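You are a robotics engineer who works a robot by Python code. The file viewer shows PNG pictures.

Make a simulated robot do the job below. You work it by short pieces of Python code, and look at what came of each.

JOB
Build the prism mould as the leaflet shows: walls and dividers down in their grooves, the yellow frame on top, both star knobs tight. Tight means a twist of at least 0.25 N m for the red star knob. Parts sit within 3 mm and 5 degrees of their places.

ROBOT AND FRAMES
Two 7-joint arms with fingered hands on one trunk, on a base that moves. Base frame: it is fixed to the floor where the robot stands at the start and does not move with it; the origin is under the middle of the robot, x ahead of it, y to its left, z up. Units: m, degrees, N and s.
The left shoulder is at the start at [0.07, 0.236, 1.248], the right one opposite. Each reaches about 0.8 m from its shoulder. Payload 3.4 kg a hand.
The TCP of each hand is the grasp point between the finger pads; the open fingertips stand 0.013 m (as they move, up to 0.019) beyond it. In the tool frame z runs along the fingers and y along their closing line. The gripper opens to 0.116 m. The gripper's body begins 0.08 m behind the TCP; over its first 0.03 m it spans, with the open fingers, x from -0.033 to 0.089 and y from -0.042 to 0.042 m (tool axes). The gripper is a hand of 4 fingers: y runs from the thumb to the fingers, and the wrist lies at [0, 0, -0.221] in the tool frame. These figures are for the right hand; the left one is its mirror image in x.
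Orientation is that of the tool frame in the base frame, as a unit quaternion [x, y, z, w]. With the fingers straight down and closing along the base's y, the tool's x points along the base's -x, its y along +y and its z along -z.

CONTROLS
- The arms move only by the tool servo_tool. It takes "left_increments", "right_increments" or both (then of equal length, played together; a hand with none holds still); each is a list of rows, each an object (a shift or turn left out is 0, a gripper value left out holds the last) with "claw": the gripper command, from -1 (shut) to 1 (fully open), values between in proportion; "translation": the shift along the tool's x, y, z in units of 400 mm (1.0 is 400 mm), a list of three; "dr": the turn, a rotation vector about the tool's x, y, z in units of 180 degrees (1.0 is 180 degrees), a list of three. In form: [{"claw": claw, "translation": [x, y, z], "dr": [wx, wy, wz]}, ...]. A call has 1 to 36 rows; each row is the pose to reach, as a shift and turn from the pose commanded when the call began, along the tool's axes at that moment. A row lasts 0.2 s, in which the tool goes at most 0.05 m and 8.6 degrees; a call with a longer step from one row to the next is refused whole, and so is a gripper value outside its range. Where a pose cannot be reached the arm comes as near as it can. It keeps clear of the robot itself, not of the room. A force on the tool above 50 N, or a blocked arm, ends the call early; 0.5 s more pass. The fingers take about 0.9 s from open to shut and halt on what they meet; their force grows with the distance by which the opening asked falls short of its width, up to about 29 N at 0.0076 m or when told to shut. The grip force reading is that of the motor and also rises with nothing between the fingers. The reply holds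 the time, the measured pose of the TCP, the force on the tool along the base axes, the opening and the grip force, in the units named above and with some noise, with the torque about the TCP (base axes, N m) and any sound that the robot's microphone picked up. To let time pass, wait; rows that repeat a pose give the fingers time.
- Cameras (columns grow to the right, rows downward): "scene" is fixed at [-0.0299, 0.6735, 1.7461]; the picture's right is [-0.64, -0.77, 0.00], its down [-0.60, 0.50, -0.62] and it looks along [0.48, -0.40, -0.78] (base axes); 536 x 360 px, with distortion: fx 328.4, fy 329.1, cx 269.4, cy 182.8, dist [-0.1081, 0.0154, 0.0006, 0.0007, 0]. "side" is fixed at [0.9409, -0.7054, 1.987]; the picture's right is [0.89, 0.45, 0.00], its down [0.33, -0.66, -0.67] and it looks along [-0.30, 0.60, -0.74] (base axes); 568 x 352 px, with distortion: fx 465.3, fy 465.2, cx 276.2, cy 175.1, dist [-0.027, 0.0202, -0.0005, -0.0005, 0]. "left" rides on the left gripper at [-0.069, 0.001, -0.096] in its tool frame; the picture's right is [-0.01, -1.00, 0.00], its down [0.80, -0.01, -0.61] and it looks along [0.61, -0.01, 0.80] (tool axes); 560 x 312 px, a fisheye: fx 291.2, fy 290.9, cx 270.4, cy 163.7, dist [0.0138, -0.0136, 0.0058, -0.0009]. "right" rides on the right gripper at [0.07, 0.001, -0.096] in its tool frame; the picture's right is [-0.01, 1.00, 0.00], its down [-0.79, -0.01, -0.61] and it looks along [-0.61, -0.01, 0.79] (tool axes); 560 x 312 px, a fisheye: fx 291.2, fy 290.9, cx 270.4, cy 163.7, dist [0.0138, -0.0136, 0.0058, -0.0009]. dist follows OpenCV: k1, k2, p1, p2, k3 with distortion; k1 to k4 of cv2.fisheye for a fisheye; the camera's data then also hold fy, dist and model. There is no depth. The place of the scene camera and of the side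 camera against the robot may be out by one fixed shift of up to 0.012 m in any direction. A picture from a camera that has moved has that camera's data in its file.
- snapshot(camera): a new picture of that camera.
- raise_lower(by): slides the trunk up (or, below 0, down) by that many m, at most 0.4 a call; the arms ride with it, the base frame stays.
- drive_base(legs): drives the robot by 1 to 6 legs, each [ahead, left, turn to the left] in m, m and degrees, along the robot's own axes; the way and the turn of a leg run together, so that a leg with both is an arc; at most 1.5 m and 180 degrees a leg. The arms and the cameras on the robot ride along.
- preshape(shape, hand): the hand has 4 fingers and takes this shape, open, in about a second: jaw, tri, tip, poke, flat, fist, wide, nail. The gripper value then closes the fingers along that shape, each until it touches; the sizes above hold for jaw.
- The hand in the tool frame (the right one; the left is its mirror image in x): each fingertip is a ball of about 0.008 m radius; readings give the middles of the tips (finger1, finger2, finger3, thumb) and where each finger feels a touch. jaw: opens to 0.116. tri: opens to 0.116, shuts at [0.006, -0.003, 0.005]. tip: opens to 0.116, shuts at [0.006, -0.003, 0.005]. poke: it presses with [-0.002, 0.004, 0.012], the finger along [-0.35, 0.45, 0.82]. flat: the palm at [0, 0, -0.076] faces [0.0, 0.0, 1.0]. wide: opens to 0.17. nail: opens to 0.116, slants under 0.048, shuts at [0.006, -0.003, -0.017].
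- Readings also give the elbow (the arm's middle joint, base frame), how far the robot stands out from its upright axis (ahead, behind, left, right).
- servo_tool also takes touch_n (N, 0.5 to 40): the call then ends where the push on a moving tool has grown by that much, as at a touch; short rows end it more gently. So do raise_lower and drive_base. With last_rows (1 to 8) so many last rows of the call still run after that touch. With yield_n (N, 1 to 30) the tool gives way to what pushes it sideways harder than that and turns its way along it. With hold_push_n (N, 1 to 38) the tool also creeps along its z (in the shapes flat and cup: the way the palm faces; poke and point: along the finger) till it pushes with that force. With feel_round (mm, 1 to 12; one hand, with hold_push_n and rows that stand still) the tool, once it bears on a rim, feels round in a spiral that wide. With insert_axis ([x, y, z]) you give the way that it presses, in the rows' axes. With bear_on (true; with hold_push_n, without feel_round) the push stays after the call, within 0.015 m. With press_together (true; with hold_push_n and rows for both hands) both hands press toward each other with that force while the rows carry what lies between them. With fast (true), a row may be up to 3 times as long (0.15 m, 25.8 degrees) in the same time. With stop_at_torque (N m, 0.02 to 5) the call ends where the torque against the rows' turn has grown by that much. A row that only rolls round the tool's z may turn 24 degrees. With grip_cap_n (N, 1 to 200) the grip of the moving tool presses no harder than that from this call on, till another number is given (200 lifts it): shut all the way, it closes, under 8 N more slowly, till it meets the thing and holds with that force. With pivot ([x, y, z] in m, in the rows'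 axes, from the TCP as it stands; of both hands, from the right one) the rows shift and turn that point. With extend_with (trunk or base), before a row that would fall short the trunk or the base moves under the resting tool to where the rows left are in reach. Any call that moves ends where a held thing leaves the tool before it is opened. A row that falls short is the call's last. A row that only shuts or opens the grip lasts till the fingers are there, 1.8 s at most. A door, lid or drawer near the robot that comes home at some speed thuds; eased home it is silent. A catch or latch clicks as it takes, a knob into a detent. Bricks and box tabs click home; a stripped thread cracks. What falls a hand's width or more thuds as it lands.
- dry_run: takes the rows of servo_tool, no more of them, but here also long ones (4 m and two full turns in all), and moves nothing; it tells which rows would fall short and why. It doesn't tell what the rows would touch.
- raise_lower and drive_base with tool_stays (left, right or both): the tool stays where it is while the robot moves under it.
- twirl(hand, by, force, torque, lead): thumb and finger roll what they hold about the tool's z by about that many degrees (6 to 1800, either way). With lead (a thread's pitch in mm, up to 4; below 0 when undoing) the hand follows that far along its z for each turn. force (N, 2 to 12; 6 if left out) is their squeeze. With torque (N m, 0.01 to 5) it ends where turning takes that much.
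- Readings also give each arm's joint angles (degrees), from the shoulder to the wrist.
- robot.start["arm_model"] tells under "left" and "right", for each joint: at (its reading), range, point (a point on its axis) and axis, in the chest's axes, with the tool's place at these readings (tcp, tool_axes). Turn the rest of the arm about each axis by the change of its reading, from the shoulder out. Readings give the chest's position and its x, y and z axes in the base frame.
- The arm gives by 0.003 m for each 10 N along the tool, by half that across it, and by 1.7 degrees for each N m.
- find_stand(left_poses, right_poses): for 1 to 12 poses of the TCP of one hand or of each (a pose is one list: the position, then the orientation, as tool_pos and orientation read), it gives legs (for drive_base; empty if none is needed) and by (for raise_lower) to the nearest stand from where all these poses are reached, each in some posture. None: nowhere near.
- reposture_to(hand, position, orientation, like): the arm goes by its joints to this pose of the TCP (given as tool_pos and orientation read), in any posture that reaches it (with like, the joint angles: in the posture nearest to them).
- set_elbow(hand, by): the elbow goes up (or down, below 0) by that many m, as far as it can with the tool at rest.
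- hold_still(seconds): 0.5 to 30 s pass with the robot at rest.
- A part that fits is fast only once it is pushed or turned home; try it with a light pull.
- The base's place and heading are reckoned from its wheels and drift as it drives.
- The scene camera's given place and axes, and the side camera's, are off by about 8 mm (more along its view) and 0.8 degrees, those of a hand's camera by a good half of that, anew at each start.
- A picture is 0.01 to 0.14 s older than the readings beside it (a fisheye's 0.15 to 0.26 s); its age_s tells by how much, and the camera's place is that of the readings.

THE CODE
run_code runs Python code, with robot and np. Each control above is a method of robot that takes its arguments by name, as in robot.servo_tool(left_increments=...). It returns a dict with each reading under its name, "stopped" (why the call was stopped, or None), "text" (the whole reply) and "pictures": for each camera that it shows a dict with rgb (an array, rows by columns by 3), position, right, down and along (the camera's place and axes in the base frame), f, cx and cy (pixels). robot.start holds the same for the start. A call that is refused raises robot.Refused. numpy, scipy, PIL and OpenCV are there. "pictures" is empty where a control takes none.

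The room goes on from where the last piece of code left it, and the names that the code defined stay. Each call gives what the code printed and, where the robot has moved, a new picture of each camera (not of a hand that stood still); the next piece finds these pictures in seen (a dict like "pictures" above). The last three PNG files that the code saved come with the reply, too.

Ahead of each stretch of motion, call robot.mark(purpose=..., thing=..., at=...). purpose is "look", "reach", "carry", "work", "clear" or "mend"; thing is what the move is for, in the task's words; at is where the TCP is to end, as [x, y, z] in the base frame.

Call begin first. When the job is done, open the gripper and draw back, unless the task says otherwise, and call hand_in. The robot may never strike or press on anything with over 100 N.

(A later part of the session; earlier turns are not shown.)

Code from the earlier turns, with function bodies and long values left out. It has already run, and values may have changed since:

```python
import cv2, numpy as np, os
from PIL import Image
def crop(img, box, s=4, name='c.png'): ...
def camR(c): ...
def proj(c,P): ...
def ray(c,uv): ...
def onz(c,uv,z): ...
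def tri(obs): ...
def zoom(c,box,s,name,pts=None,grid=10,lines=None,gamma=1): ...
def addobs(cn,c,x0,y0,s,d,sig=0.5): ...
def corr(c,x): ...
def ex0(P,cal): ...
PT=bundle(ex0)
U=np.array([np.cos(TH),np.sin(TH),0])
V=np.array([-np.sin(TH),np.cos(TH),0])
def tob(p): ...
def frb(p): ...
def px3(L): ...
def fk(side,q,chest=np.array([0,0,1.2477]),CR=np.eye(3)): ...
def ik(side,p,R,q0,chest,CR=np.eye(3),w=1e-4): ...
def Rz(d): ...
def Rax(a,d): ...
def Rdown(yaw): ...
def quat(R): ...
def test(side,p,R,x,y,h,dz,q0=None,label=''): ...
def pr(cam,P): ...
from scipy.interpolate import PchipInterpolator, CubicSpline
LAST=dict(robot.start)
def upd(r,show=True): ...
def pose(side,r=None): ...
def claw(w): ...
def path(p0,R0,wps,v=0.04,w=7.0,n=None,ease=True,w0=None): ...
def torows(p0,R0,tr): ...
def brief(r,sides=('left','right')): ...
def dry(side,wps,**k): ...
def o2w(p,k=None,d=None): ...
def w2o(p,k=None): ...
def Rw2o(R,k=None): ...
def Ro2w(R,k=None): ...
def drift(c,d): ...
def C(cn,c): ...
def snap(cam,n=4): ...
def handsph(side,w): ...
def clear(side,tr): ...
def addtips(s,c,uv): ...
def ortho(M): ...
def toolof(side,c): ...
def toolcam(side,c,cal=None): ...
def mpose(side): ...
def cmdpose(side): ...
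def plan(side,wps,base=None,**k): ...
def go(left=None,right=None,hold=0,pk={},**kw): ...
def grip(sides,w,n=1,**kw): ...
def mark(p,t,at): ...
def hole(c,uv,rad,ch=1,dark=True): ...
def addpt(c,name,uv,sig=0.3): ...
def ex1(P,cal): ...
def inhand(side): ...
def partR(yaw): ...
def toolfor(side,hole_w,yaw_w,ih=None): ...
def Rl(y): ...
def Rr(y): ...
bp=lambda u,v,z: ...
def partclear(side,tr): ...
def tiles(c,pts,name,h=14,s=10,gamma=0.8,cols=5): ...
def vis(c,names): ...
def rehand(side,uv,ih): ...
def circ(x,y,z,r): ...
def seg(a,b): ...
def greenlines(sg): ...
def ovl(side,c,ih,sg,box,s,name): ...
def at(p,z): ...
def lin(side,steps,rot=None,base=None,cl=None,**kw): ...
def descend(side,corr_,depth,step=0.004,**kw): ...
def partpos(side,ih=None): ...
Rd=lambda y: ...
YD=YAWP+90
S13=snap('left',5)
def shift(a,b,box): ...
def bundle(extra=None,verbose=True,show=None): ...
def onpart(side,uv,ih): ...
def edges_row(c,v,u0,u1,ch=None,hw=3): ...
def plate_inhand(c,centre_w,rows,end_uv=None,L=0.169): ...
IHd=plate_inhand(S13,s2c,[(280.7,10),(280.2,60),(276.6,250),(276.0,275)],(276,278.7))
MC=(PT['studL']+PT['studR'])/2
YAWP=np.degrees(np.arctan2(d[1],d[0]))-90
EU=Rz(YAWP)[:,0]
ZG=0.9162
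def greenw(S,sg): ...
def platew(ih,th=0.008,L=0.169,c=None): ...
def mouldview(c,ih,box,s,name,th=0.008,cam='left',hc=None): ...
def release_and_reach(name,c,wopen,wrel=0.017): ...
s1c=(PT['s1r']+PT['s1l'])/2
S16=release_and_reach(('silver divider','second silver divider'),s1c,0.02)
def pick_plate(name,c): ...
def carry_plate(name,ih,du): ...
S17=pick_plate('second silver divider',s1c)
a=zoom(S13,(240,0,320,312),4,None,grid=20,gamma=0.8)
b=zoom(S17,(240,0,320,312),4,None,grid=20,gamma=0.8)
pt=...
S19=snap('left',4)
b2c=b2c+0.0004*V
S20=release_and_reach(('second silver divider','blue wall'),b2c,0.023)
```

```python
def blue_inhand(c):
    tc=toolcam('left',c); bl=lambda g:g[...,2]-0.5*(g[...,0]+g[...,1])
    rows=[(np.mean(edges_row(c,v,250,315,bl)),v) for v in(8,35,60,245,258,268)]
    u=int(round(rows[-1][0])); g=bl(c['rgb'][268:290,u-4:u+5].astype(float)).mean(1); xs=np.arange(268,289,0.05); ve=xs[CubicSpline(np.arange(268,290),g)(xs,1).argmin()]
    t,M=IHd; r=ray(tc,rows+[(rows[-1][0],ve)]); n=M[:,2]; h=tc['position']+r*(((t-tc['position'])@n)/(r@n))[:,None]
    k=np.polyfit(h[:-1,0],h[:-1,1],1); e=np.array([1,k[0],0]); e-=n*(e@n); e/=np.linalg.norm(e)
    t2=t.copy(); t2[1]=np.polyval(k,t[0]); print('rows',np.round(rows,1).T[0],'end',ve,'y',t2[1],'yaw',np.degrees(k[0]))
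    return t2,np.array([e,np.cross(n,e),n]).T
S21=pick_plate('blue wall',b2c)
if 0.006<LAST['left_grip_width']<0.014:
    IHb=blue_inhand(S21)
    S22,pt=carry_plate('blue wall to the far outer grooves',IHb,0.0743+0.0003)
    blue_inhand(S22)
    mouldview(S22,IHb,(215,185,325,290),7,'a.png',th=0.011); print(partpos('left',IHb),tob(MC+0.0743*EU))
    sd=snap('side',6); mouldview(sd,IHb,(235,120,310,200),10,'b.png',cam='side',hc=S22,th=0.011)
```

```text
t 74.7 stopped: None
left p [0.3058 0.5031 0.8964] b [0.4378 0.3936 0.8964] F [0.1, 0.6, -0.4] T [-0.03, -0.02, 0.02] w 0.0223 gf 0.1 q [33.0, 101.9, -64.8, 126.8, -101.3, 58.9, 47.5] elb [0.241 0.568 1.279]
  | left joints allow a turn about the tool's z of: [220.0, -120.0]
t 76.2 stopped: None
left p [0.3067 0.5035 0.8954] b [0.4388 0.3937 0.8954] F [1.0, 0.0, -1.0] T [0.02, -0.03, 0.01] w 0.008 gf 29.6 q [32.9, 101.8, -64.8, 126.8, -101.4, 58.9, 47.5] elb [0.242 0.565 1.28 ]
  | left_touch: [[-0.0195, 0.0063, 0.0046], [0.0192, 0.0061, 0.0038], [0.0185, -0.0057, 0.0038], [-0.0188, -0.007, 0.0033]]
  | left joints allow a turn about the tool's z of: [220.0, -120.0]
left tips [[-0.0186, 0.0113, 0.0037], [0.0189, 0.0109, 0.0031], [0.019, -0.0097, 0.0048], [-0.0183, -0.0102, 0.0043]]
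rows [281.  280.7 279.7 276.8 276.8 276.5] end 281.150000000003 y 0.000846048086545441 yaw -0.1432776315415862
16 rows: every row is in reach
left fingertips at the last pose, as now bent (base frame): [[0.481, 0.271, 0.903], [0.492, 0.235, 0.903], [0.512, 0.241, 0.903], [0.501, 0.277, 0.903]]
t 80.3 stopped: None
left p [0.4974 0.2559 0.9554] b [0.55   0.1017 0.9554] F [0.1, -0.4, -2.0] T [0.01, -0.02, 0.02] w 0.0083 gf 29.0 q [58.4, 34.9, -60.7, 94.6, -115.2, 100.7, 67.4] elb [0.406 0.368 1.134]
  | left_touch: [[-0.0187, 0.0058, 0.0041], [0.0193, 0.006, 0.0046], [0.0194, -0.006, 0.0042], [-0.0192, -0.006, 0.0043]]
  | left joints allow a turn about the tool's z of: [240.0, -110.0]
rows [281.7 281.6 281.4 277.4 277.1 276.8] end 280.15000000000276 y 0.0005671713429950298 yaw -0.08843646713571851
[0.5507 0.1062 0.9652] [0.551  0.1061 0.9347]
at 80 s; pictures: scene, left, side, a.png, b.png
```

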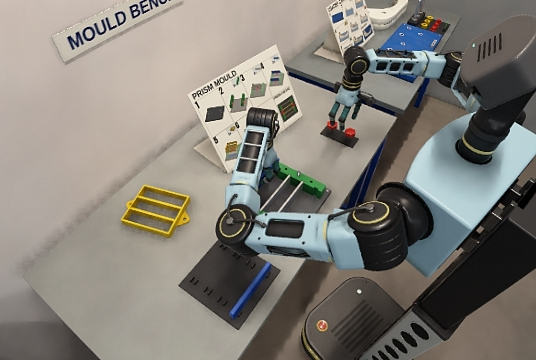

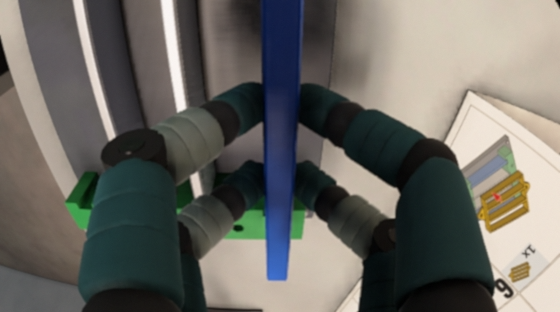

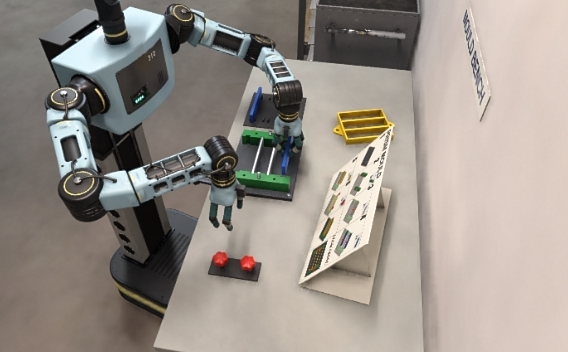

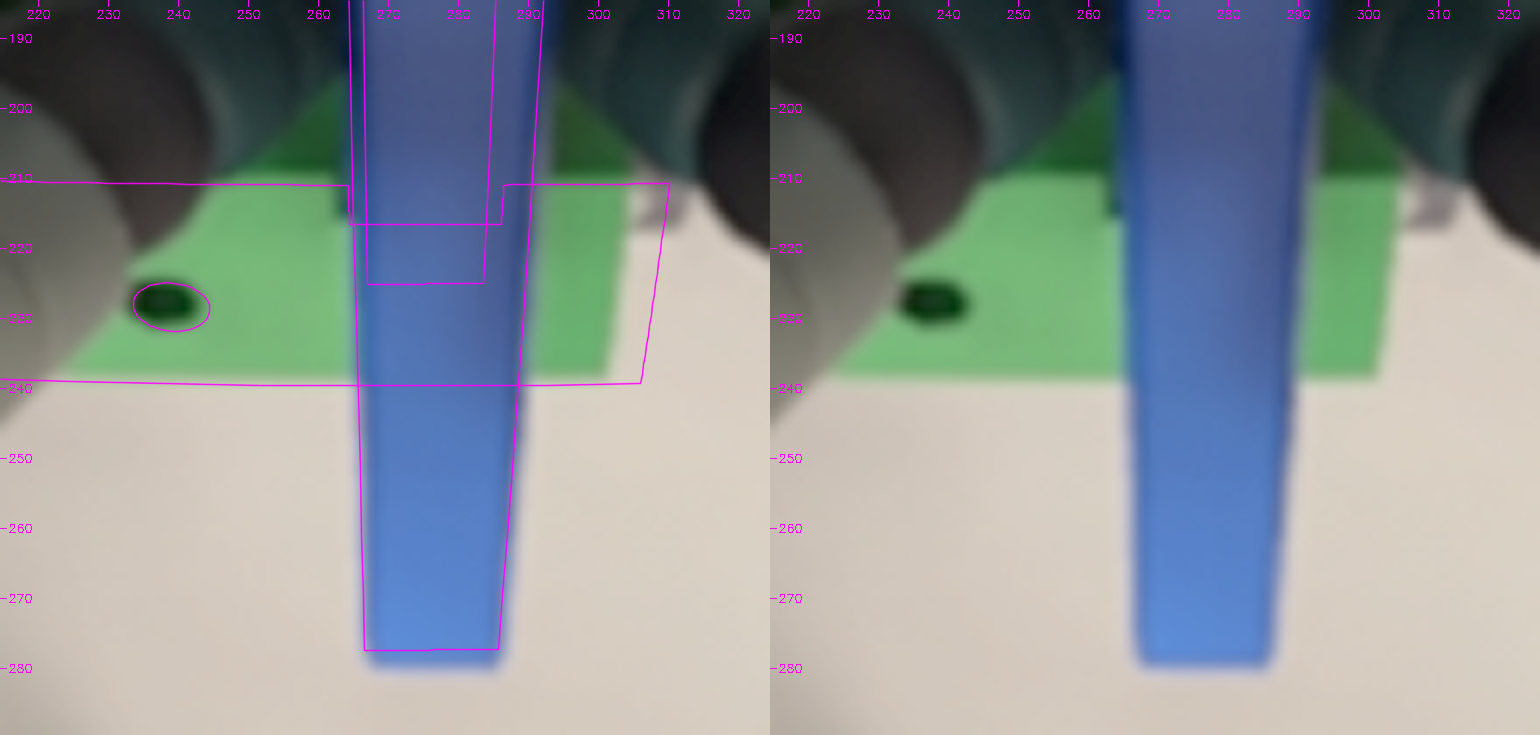

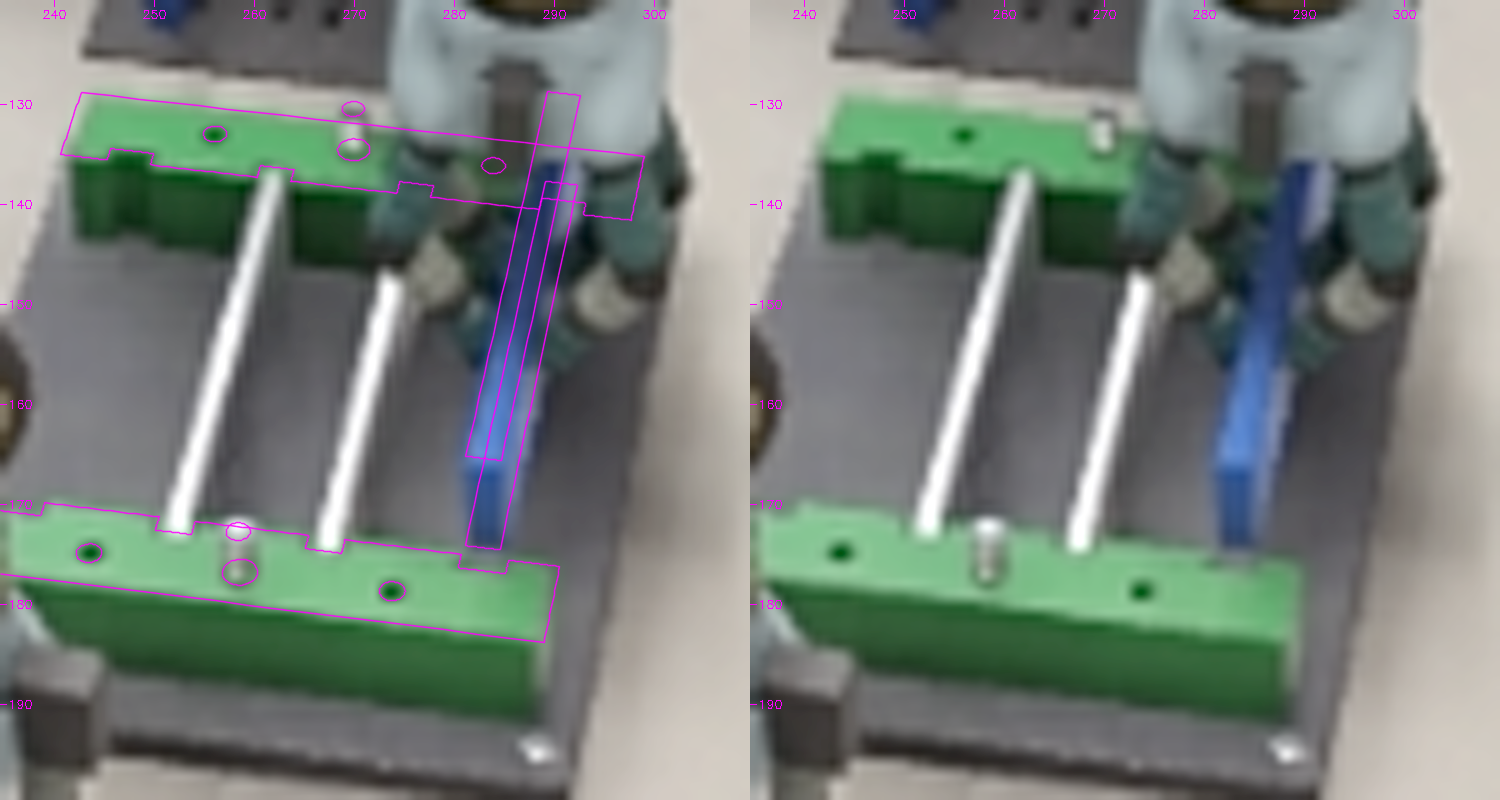

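```python
for nm,c in(('s2',S13),('s1',S17),('b2',S21)):
    g=c['rgb'][225:305,294:300].astype(float).mean((1,2)); xs=np.arange(225,304,0.05); d=CubicSpline(np.arange(225,305),g)(xs,1)
    e1=xs[d[:500].argmax()]; e2=xs[700+d[700:1250].argmin()]
    print(nm,tob(o2w(toolof('left',c)[0])),'rack edge',e1,'plate foot',e2, tob(onz(C('left',c),[(297,e1)],0.8635)),tob(onz(C('left',c),[(297,e2)],0.8615)))
for nm,c,ve in(('s2',S13,278.7),('s1',S17,278.0),('b2',S21,281.15),('b2 pre',S20,229.3),('s1 pre',S16,229.5)): print(nm,tob(onz(C('left',c),[(277,ve)],0.9048)))
```

```text
s2 [0.5384 0.3958 0.8966] rack edge 237.90000000000293 plate foot 274.2500000000112 [[0.5526 0.2958 0.8635]] [[0.5563 0.2409 0.8615]]
s1 [0.4897 0.3953 0.8982] rack edge 237.7000000000029 plate foot 273.500000000011 [[0.5046 0.2933 0.8635]] [[0.5083 0.2386 0.8615]]
b2 [0.4397 0.3975 0.8965] rack edge 240.05000000000342 plate foot 275.6500000000115 [[0.4545 0.2949 0.8635]] [[0.4583 0.2399 0.8615]]
s2 [[0.5376 0.3104 0.9048]]
s1 [[0.4894 0.3077 0.9048]]
b2 [[0.4394 0.309  0.9048]]
b2 pre [[0.441  0.3113 0.9048]]
s1 pre [[0.4891 0.312  0.9048]]
at 80 s; pictures: none, as the robot has not moved
```

```python
mark('carry','blue wall down in its grooves',pt-[0,0,0.049])
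r=descend('left',(-0.0013,0.0012),0.053,touch_n=5); print(partpos('left',IHb))
S23=snap('left',4); mouldview(S23,IHb,(215,235,325,312),7,'b.png',th=0.012)
```

```text
t 83.5 stopped: None
left p [0.4961 0.2562 0.905 ] b [0.5489 0.1024 0.905 ] F [1.7, -1.2, 1.5] T [-0.06, -0.01, -0.04] w 0.0084 gf 29.0 q [54.3, 34.8, -63.3, 91.9, -118.7, 94.4, 65.8] elb [0.4   0.371 1.117]
  | left_touch: [[-0.0189, 0.0071, 0.004], [0.0189, 0.006, 0.0044], [0.019, -0.0063, 0.004], [-0.019, -0.0055, 0.0042]]
  | left joints allow a turn about the tool's z of: [240.0, -130.0]
[0.5503 0.108  0.9149]
at 83 s; pictures: scene, left, side, b.png
```

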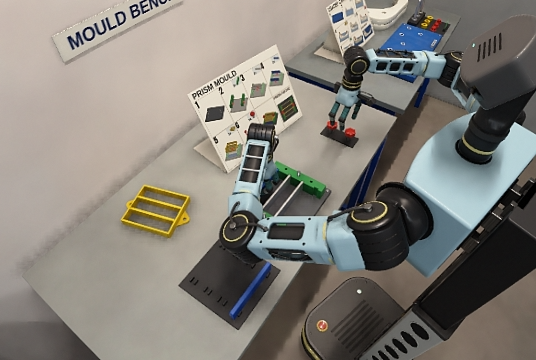

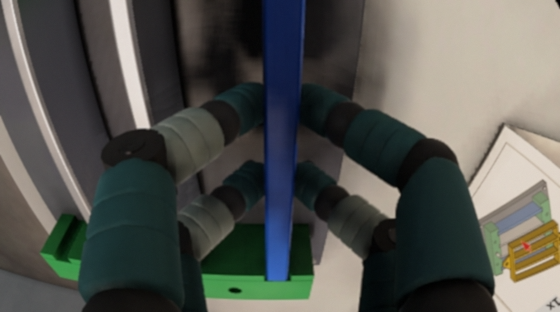

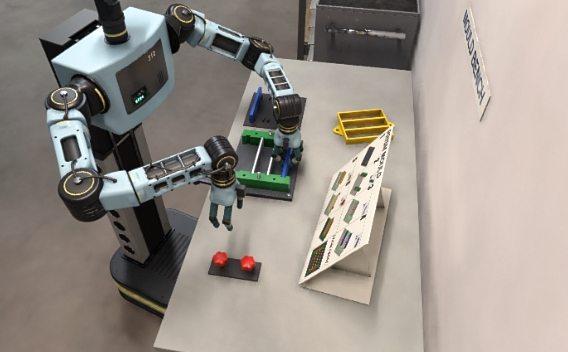

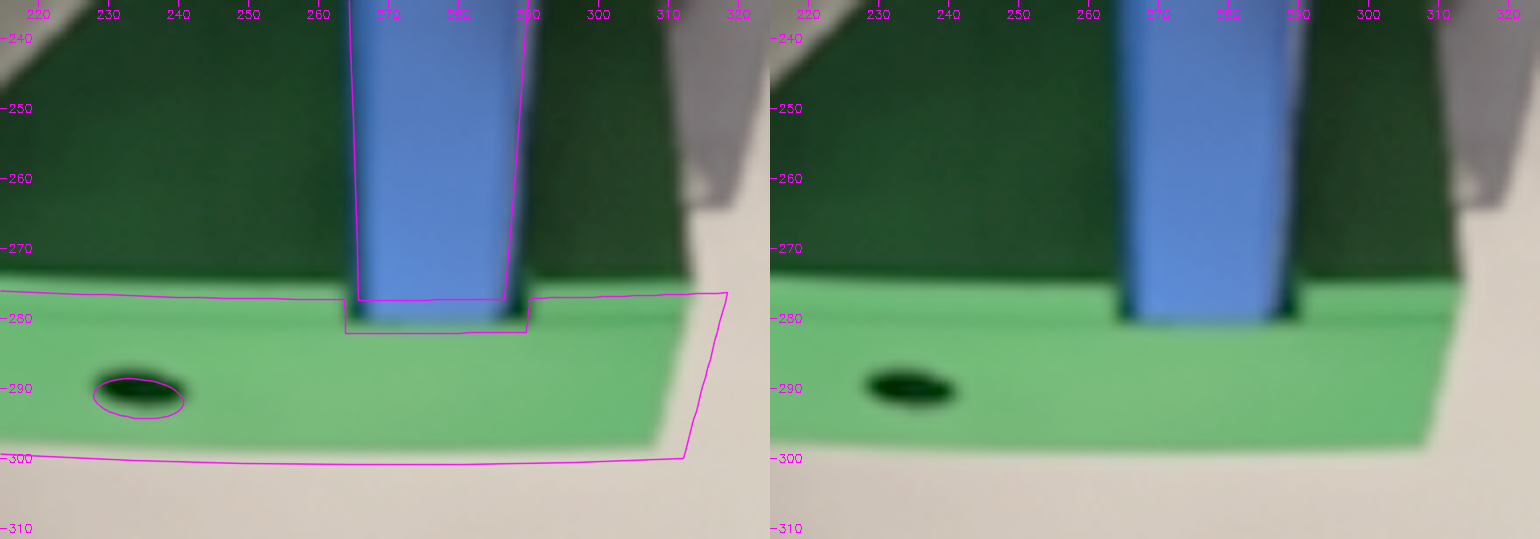

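```python
b1c=(PT['b1r']+PT['b1l'])/2-0.0003*V; print(tob(b1c))
S24=release_and_reach(('blue wall','second blue wall'),b1c,0.024,wrel=0.021)
```

```text
[0.3885 0.3966 0.9048]
t 85.3 stopped: None
left p [0.4957 0.2559 0.9054] b [0.5484 0.1022 0.9054] F [0.2, 0.3, 0.0] T [-0.01, -0.01, -0.01] w 0.0223 gf 0.0 q [54.4, 34.7, -63.3, 91.8, -118.7, 94.5, 65.9] elb [0.4   0.375 1.118]
  | left joints allow a turn about the tool's z of: [240.0, -130.0]
left tips [[-0.0191, 0.0193, 0.0047], [0.02, 0.0191, 0.004], [0.0192, -0.0192, 0.0045], [-0.0188, -0.0185, 0.0039]]
15 rows: every row is in reach
left fingertips at the last pose, as now bent (base frame): [[0.235, 0.502, 0.89], [0.245, 0.466, 0.891], [0.282, 0.476, 0.891], [0.27, 0.512, 0.891]]
t 89.2 stopped: None
left p [0.2587 0.4898 0.9346] b [0.3889 0.3945 0.9346] F [0.1, -0.1, 0.5] T [0.04, -0.04, 0.01] w 0.0242 gf 0.3 q [33.0, 115.7, -64.7, 139.8, -97.7, 55.4, 48.8] elb [0.203 0.564 1.331]
  | left joints allow a turn about the tool's z of: [220.0, -120.0]
at 89 s; pictures: scene, left, side, a.png
```

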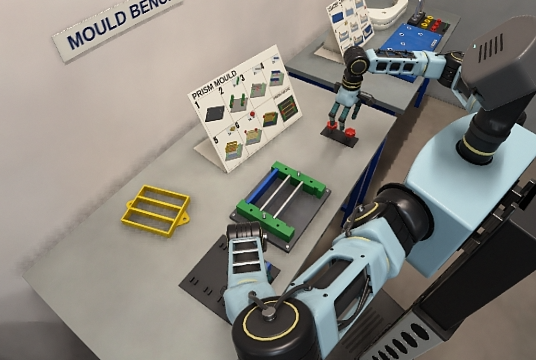

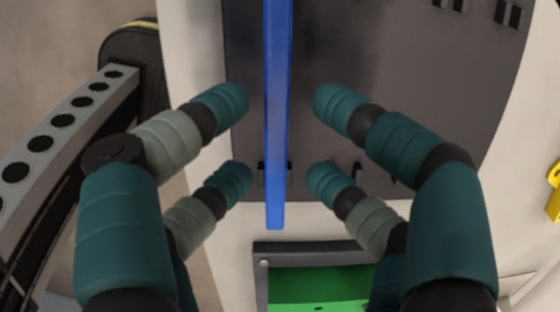

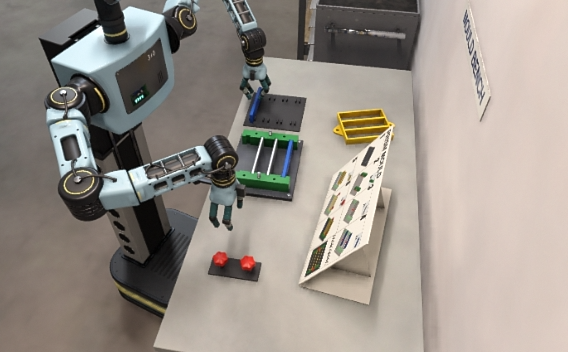

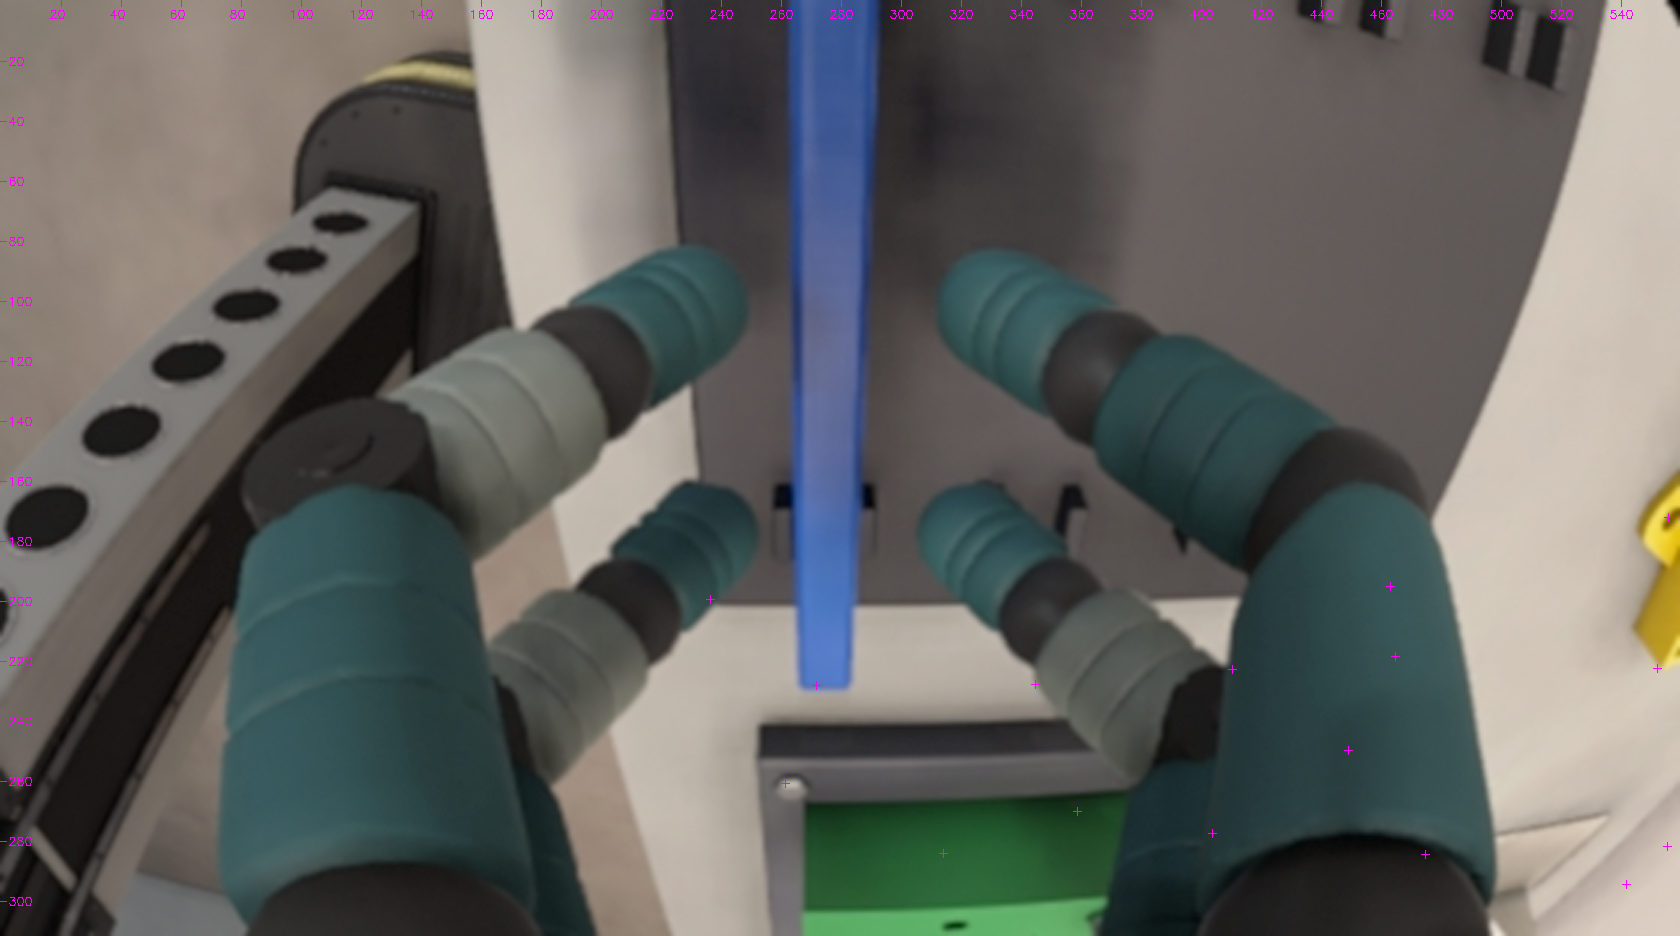

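```python
S25=pick_plate('second blue wall',b1c)
if 0.006<LAST['left_grip_width']<0.014:
    IHb=blue_inhand(S25)
    g=S25['rgb'][225:305,294:300].astype(float).mean((1,2)); xs=np.arange(225,304,0.05); d=CubicSpline(np.arange(225,305),g)(xs,1)
    print(tob(o2w(toolof('left',S25)[0])),'rack edge',xs[d[:500].argmax()],'plate foot',xs[700+d[700:1250].argmin()])
    out=carry_plate('second blue wall to the near outer grooves',IHb,-0.074)
    if out:
        S26,pt=out; blue_inhand(S26)
        mouldview(S26,IHb,(230,185,340,290),7,'a.png',th=0.012); print(partpos('left',IHb),tob(MC-0.074*EU))
        sd=snap('side',6); mouldview(sd,IHb,(220,110,295,190),10,'b.png',cam='side',hc=S26,th=0.012)
```

```text
t 90.5 stopped: None
left p [0.2582 0.4886 0.8969] b [0.3881 0.3935 0.8969] F [-0.4, -0.6, -0.6] T [0.0, -0.01, -0.03] w 0.0242 gf 0.0 q [29.2, 110.0, -68.1, 136.4, -105.8, 52.0, 52.7] elb [0.223 0.566 1.313]
  | left joints allow a turn about the tool's z of: [230.0, -120.0]
t 91.9 stopped: None
left p [0.2577 0.4899 0.8962] b [0.388  0.3948 0.8962] F [-0.3, 0.0, -0.1] T [-0.02, -0.02, -0.04] w 0.0108 gf 28.4 q [29.2, 109.9, -68.2, 136.4, -105.9, 51.9, 52.7] elb [0.226 0.566 1.312]
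  | left_touch: [[-0.0194, 0.0059, 0.0037], [0.019, 0.0063, 0.0044], [0.0188, -0.0058, 0.0042], [-0.0196, -0.0061, 0.0032]]
  | left joints allow a turn about the tool's z of: [230.0, -120.0]
left tips [[-0.0195, 0.0093, 0.0034], [0.0187, 0.0102, 0.0046], [0.0181, -0.0103, 0.0036], [-0.0193, -0.0114, 0.0026]]
rows [283.8 283.7 283.3 277.9 277.5 277.2] end 280.8000000000029 y 0.00014098279424748584 yaw 0.10051665014214033
[0.3891 0.3986 0.8972] rack edge 240.20000000000346 plate foot 275.85000000001156
15 rows: left hand would fall short: row 6, 7 (row 6: joint 4 at its end (1 is at the shoulder); short by 0.011 m and 0.0 degrees; another posture of the arm reaches the last pose; with extend_with the robot looks for a place from which the rows are in reach)
left fingertips at the last pose, as now bent (base frame): [[0.339, 0.231, 0.903], [0.349, 0.194, 0.903], [0.369, 0.2, 0.903], [0.359, 0.237, 0.904]]
at 92 s; pictures: scene, left, side
```

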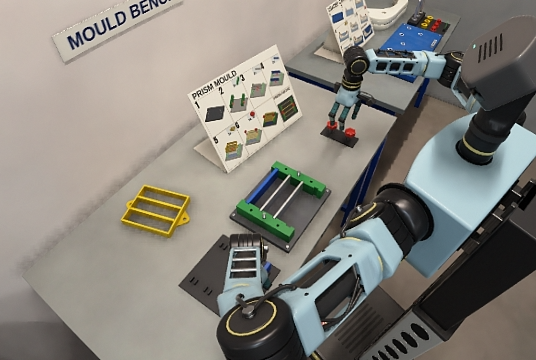

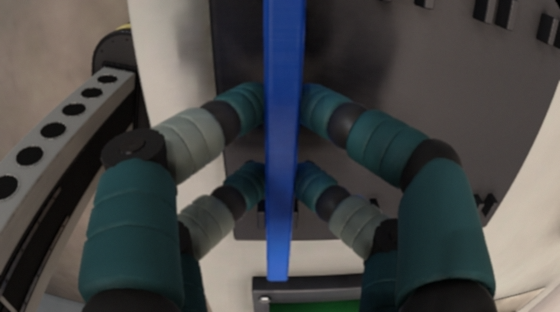

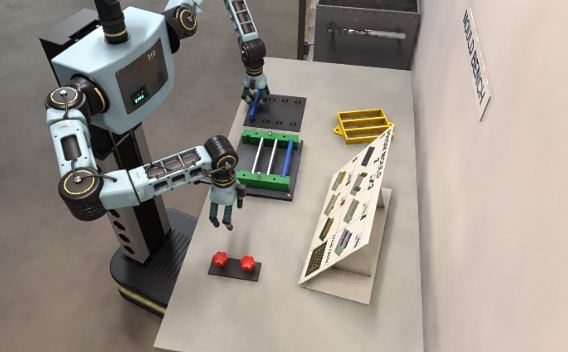

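```python
t,M=IHb; IHb=(t+np.array([0.0016,0,0]),M)
pt,Rt=toolfor('left',at(MC-0.074*EU,ZG+0.049),YAWP-90,IHb); pL,RL=cmdpose('left'); dd=pt-pL
wl=[(pL+[0,0,0.02],RL,None,0.012),(pL+[0,0,0.06]+0.04*dd*[1,1,0]+0.015*U,RL,None,0.025),(at(pL+0.42*dd+0.035*U,0.974),Rt),(at(pL+0.88*dd+0.006*U,0.97),Rt),(pt,Rt,None,0.02)]
a=dry('left',wl+[(pt-[0,0,0.05],Rt)])
if 'every row' in a['text']:
    mark('carry','second blue wall to the near outer grooves',pt); go(left=wl,hold=2); S26=snap('left',5); blue_inhand(S26)
    mouldview(S26,IHb,(230,185,340,290),7,'a.png',th=0.012); print(partpos('left',IHb),tob(MC-0.074*EU))
    sd=snap('side',6); mouldview(sd,IHb,(220,110,295,190),10,'b.png',cam='side',hc=S26,th=0.012)
```

```text
15 rows: every row is in reach
left fingertips at the last pose, as now bent (base frame): [[0.338, 0.232, 0.903], [0.349, 0.196, 0.903], [0.369, 0.202, 0.903], [0.358, 0.238, 0.904]]
t 96.0 stopped: None
left p [0.354  0.2173 0.9562] b [0.4016 0.1061 0.9562] F [-0.5, 0.6, -1.8] T [-0.01, -0.01, 0.03] w 0.0108 gf 29.0 q [53.9, 42.7, -67.9, 126.9, -113.3, 101.8, 93.3] elb [0.391 0.409 1.126]
  | left_touch: [[-0.0191, 0.0055, 0.0038], [0.0194, 0.0061, 0.0043], [0.0182, -0.007, 0.0044], [-0.0194, -0.0061, 0.0032]]
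  | left joints allow a turn about the tool's z of: [270.0, -80.0]
rows [284.3 283.9 283.3 278.  277.7 277.3] end 279.8500000000027 y 6.740704697222074e-05 yaw 0.10662246068027759
[0.4036 0.1086 0.9643] [0.4027 0.1068 0.9347]
at 96 s; pictures: scene, left, side, a.png, b.png
```

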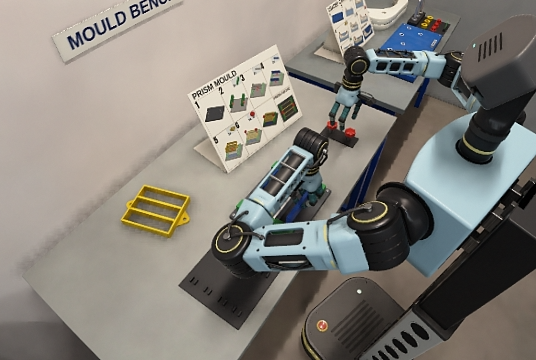

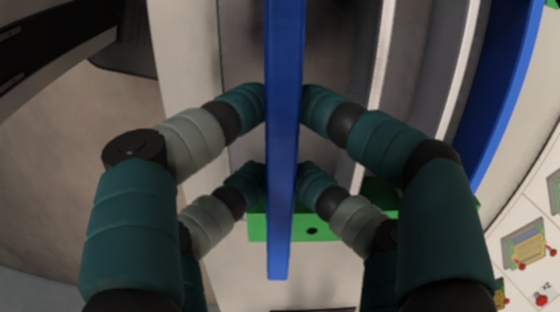

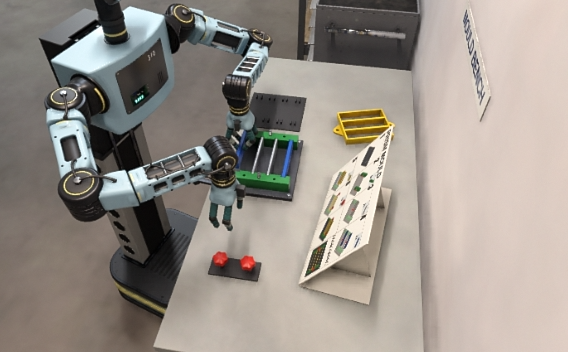

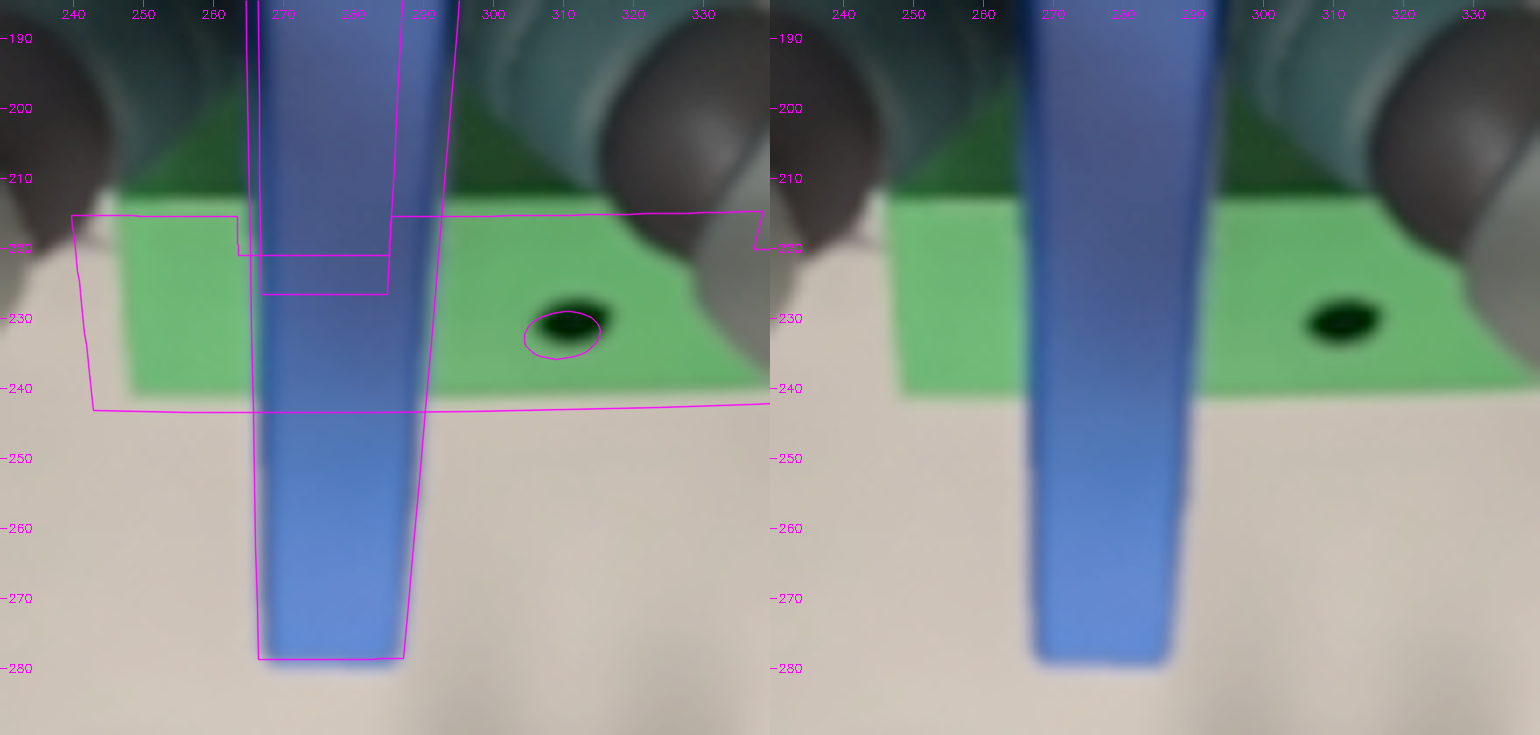

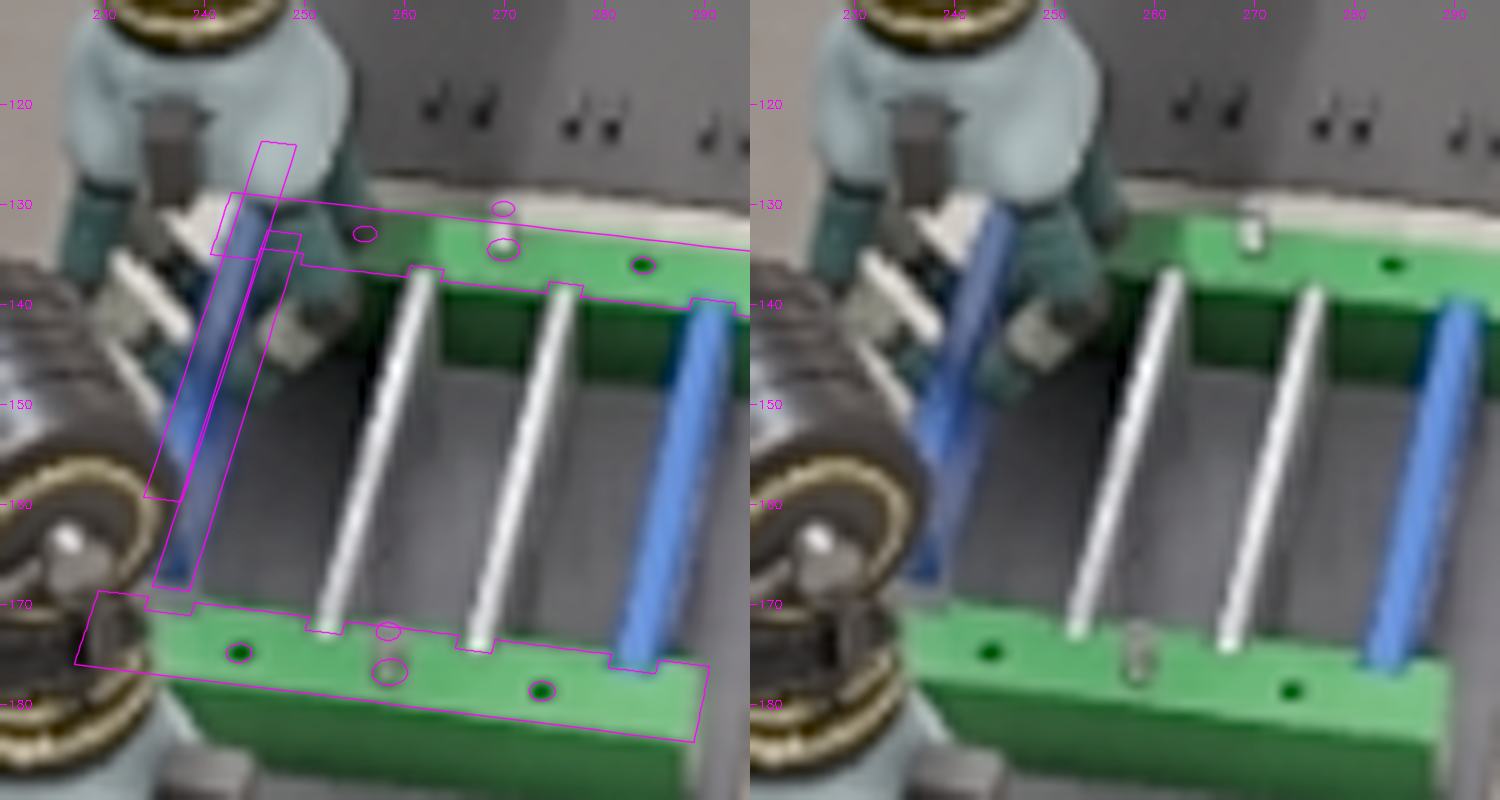

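```python
mark('carry','second blue wall down in its grooves',pt-[0,0,0.049])
r=descend('left',(0.0,-0.0006),0.054,touch_n=5); print(partpos('left',IHb))
S27=snap('left',4); mouldview(S27,IHb,(230,235,340,312),7,'b.png',th=0.012)
```

```text
t 99.6 stopped: stopped in row 14 (left hand): the force on the tool changed by as much as was asked; the commanded pose now lies on the row's line, as far along as the tool got
left p [0.353  0.2163 0.9063] b [0.4004 0.1054 0.9063] F [-0.4, -0.2, -1.2] T [0.0, 0.07, -0.01] w 0.0108 gf 28.9 q [49.7, 42.7, -72.2, 123.1, -120.2, 95.8, 90.9] elb [0.383 0.41  1.111]
  | left_touch: [[-0.0183, 0.0062, 0.0041], [0.0188, 0.0067, 0.0038], [0.0184, -0.0054, 0.0039], [-0.0197, -0.0062, 0.0025]]
  | left joints allow a turn about the tool's z of: [270.0, -100.0]
  | stopped in row 14 (left hand): the force on the tool changed by as much as was asked; the commanded pose now lies on the row's line, as far along as the tool got
[0.4036 0.1066 0.9155]
at 100 s; pictures: scene, left, side, b.png
```

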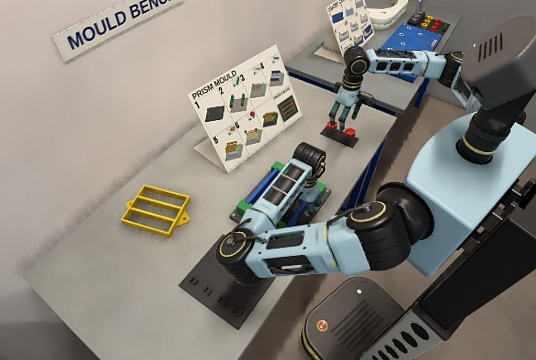

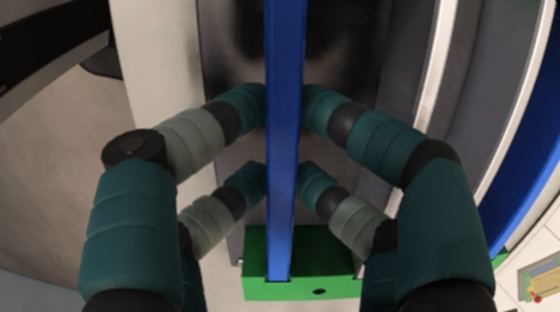

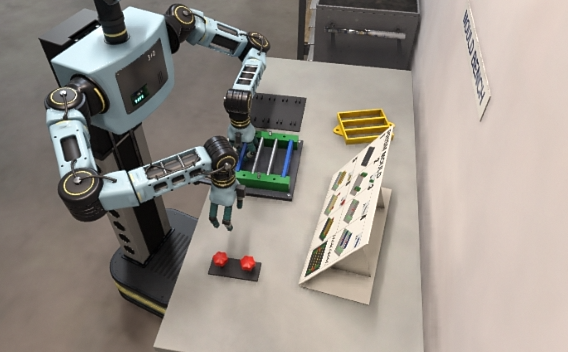

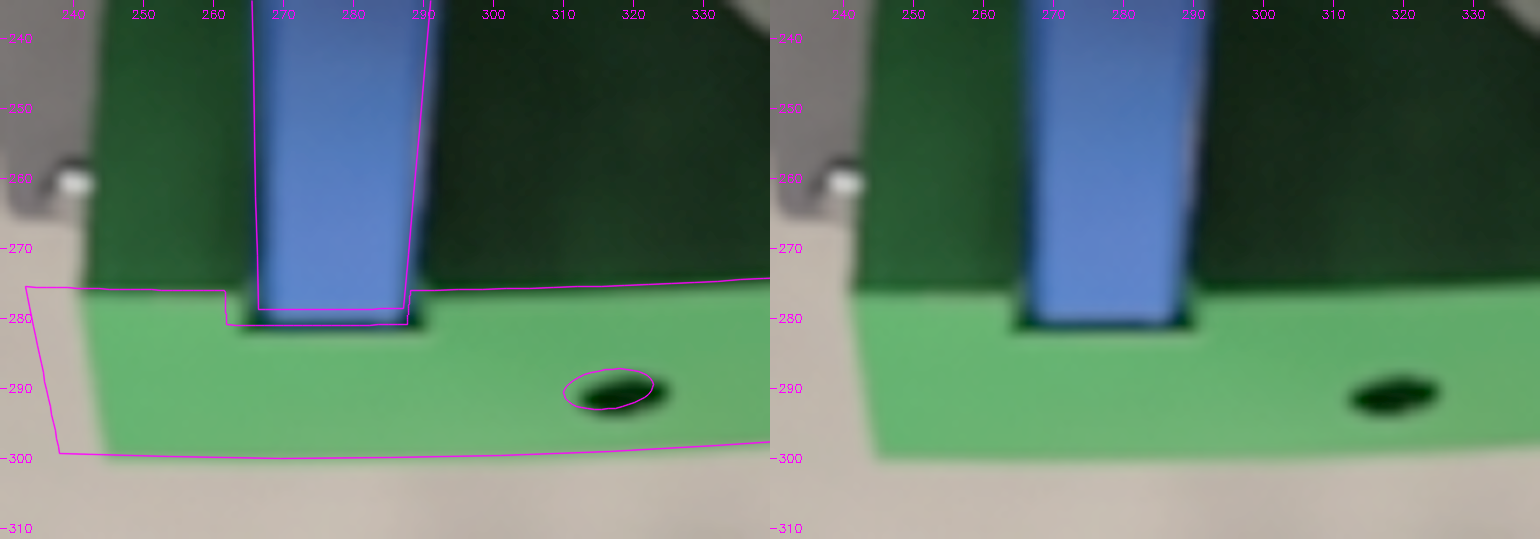

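```python
FC=np.mean([PT[n] for n in('fr_nl','fr_nr','fr_fl','fr_fr')],0); d=(PT['fr_fl']+PT['fr_fr']-PT['fr_nl']-PT['fr_nr'])/2; YF=np.degrees(np.arctan2(d[1],d[0]))
print(FC,tob(FC),YF,np.linalg.norm(d),np.linalg.norm(PT['fr_nl']-PT['fr_nr']),tob(PT['ear_n']),np.linalg.norm((PT['ear_n']-FC)[:2]))
pl_=[list(at(FC,0.878))+quat(Rdown(YF)),list(at(FC,0.95))+quat(Rdown(YF)),list(at(MC,0.93))+quat(Rdown(YD)),list(at(MC,0.98))+quat(Rdown(YD))]
pr2=[list(at(PT[n],z))+quat(Rdown(20)) for n,z in(('kn_n',0.9),('kn_f',0.9),('studR',0.955),('studL',0.955),('studL',1.0))]
print(robot.find_stand(left_poses=pl_,right_poses=pr2)['text'])
qL=LAST['left_joint angles']; qR=LAST['right_joint angles']
for st in [(0.13,0.18,5,0),(0.125,0.19,8,0),(0.11,0.2,5,0)]:
    print(st)
    test('left',at(FC,0.878),Rdown(YF),*st,q0=[55,40,-55,70,-100,75,-50],label='frame')
    test('left',at(MC,0.935),Rdown(YD),*st,q0=qL,label='fr place')
    for n,z in(('kn_n',0.9),('studR',0.955),('studL',0.955)): test('right',at(PT[n],z),Rdown(20),*st,q0=qR,label=n)
```

```text
[0.6595 0.5681 0.8855] [0.7953 0.354  0.8855] 34.266266057335976 0.16873875833545457 0.14727450203000103 [0.7011 0.3241 0.8663] 0.09878824342034871
legs: [[0.15, 0.075, 0.0]]
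by: -0.1
(0.13, 0.18, 5, 0)
frame      err 0.0000 q [  59.   41.  -63.   61. -112.   83.  -45.] elbow(b) [0.52 0.47 1.15] wrist(b) [0.8  0.35 1.1 ] wrist(chest) [ 0.56  0.34 -0.15]
fr place   err 0.0000 q [  52.   26.  -76.  124. -121.  104.  101.] elbow(b) [0.51 0.4  1.1 ] wrist(b) [0.48 0.11 1.16] wrist(chest) [ 0.3   0.03 -0.09]
kn_n       err 0.0000 q [ 70.  91. -95. 124.  75. -69. -69.] elbow(b) [ 0.16 -0.38  1.24] wrist(b) [ 0.43 -0.29  1.12] wrist(chest) [ 0.33 -0.37 -0.13]
studR      err 0.0000 q [ 74.  34. -90. 126.  74. -91. -14.] elbow(b) [ 0.4  -0.29  1.18] wrist(b) [0.48 0.01 1.18] wrist(chest) [ 0.32 -0.06 -0.07]
studL      err 0.0000 q [ 74.  -8. -92.  95.  74. -92.  -2.] elbow(b) [ 0.46 -0.1   1.17] wrist(b) [0.48 0.21 1.18] wrist(chest) [ 0.28  0.13 -0.07]
(0.125, 0.19, 8, 0)
frame      err 0.0000 q [  62.   33.  -65.   54. -113.   83.  -47.] elbow(b) [0.51 0.46 1.15] wrist(b) [0.8  0.35 1.1 ] wrist(chest) [ 0.58  0.3  -0.15]
fr place   err 0.0000 q [  53.   21.  -77.  119. -121.  104.   99.] elbow(b) [0.5 0.4 1.1] wrist(b) [0.48 0.11 1.16] wrist(chest) [ 0.3   0.01 -0.09]
kn_n       err 0.0000 q [ 70.  96. -97. 124.  76. -67. -72.] elbow(b) [ 0.16 -0.37  1.24] wrist(b) [ 0.43 -0.29  1.12] wrist(chest) [ 0.32 -0.4  -0.13]
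studR      err 0.0000 q [ 73.  41. -89. 129.  74. -90. -13.] elbow(b) [ 0.4  -0.29  1.18] wrist(b) [0.48 0.01 1.18] wrist(chest) [ 0.32 -0.09 -0.07]
studL      err 0.0000 q [ 74.  -2. -91. 100.  74. -93.   0.] elbow(b) [ 0.47 -0.1   1.17] wrist(b) [0.48 0.21 1.18] wrist(chest) [ 0.29  0.11 -0.07]
(0.11, 0.2, 5, 0)
frame      err 0.0000 q [  62.   35.  -65.   54. -113.   83.  -46.] elbow(b) [0.52 0.47 1.15] wrist(b) [0.8  0.35 1.1 ] wrist(chest) [ 0.58  0.32 -0.15]
fr place   err 0.0000 q [  54.   22.  -76.  118. -121.  104.  100.] elbow(b) [0.5 0.4 1.1] wrist(b) [0.48 0.11 1.16] wrist(chest) [ 0.32  0.01 -0.09]
kn_n       err 0.0000 q [ 69.  90. -93. 118.  78. -69. -74.] elbow(b) [ 0.15 -0.36  1.23] wrist(b) [ 0.43 -0.29  1.12] wrist(chest) [ 0.35 -0.39 -0.13]
studR      err 0.0000 q [ 73.  39. -88. 125.  74. -91. -19.] elbow(b) [ 0.37 -0.28  1.18] wrist(b) [0.48 0.01 1.18] wrist(chest) [ 0.34 -0.09 -0.07]
studL      err 0.0000 q [ 74.  -3. -91.  98.  74. -92.  -4.] elbow(b) [ 0.45 -0.1   1.17] wrist(b) [0.48 0.21 1.18] wrist(chest) [ 0.3   0.11 -0.07]
at 100 s; pictures: scene, side
```

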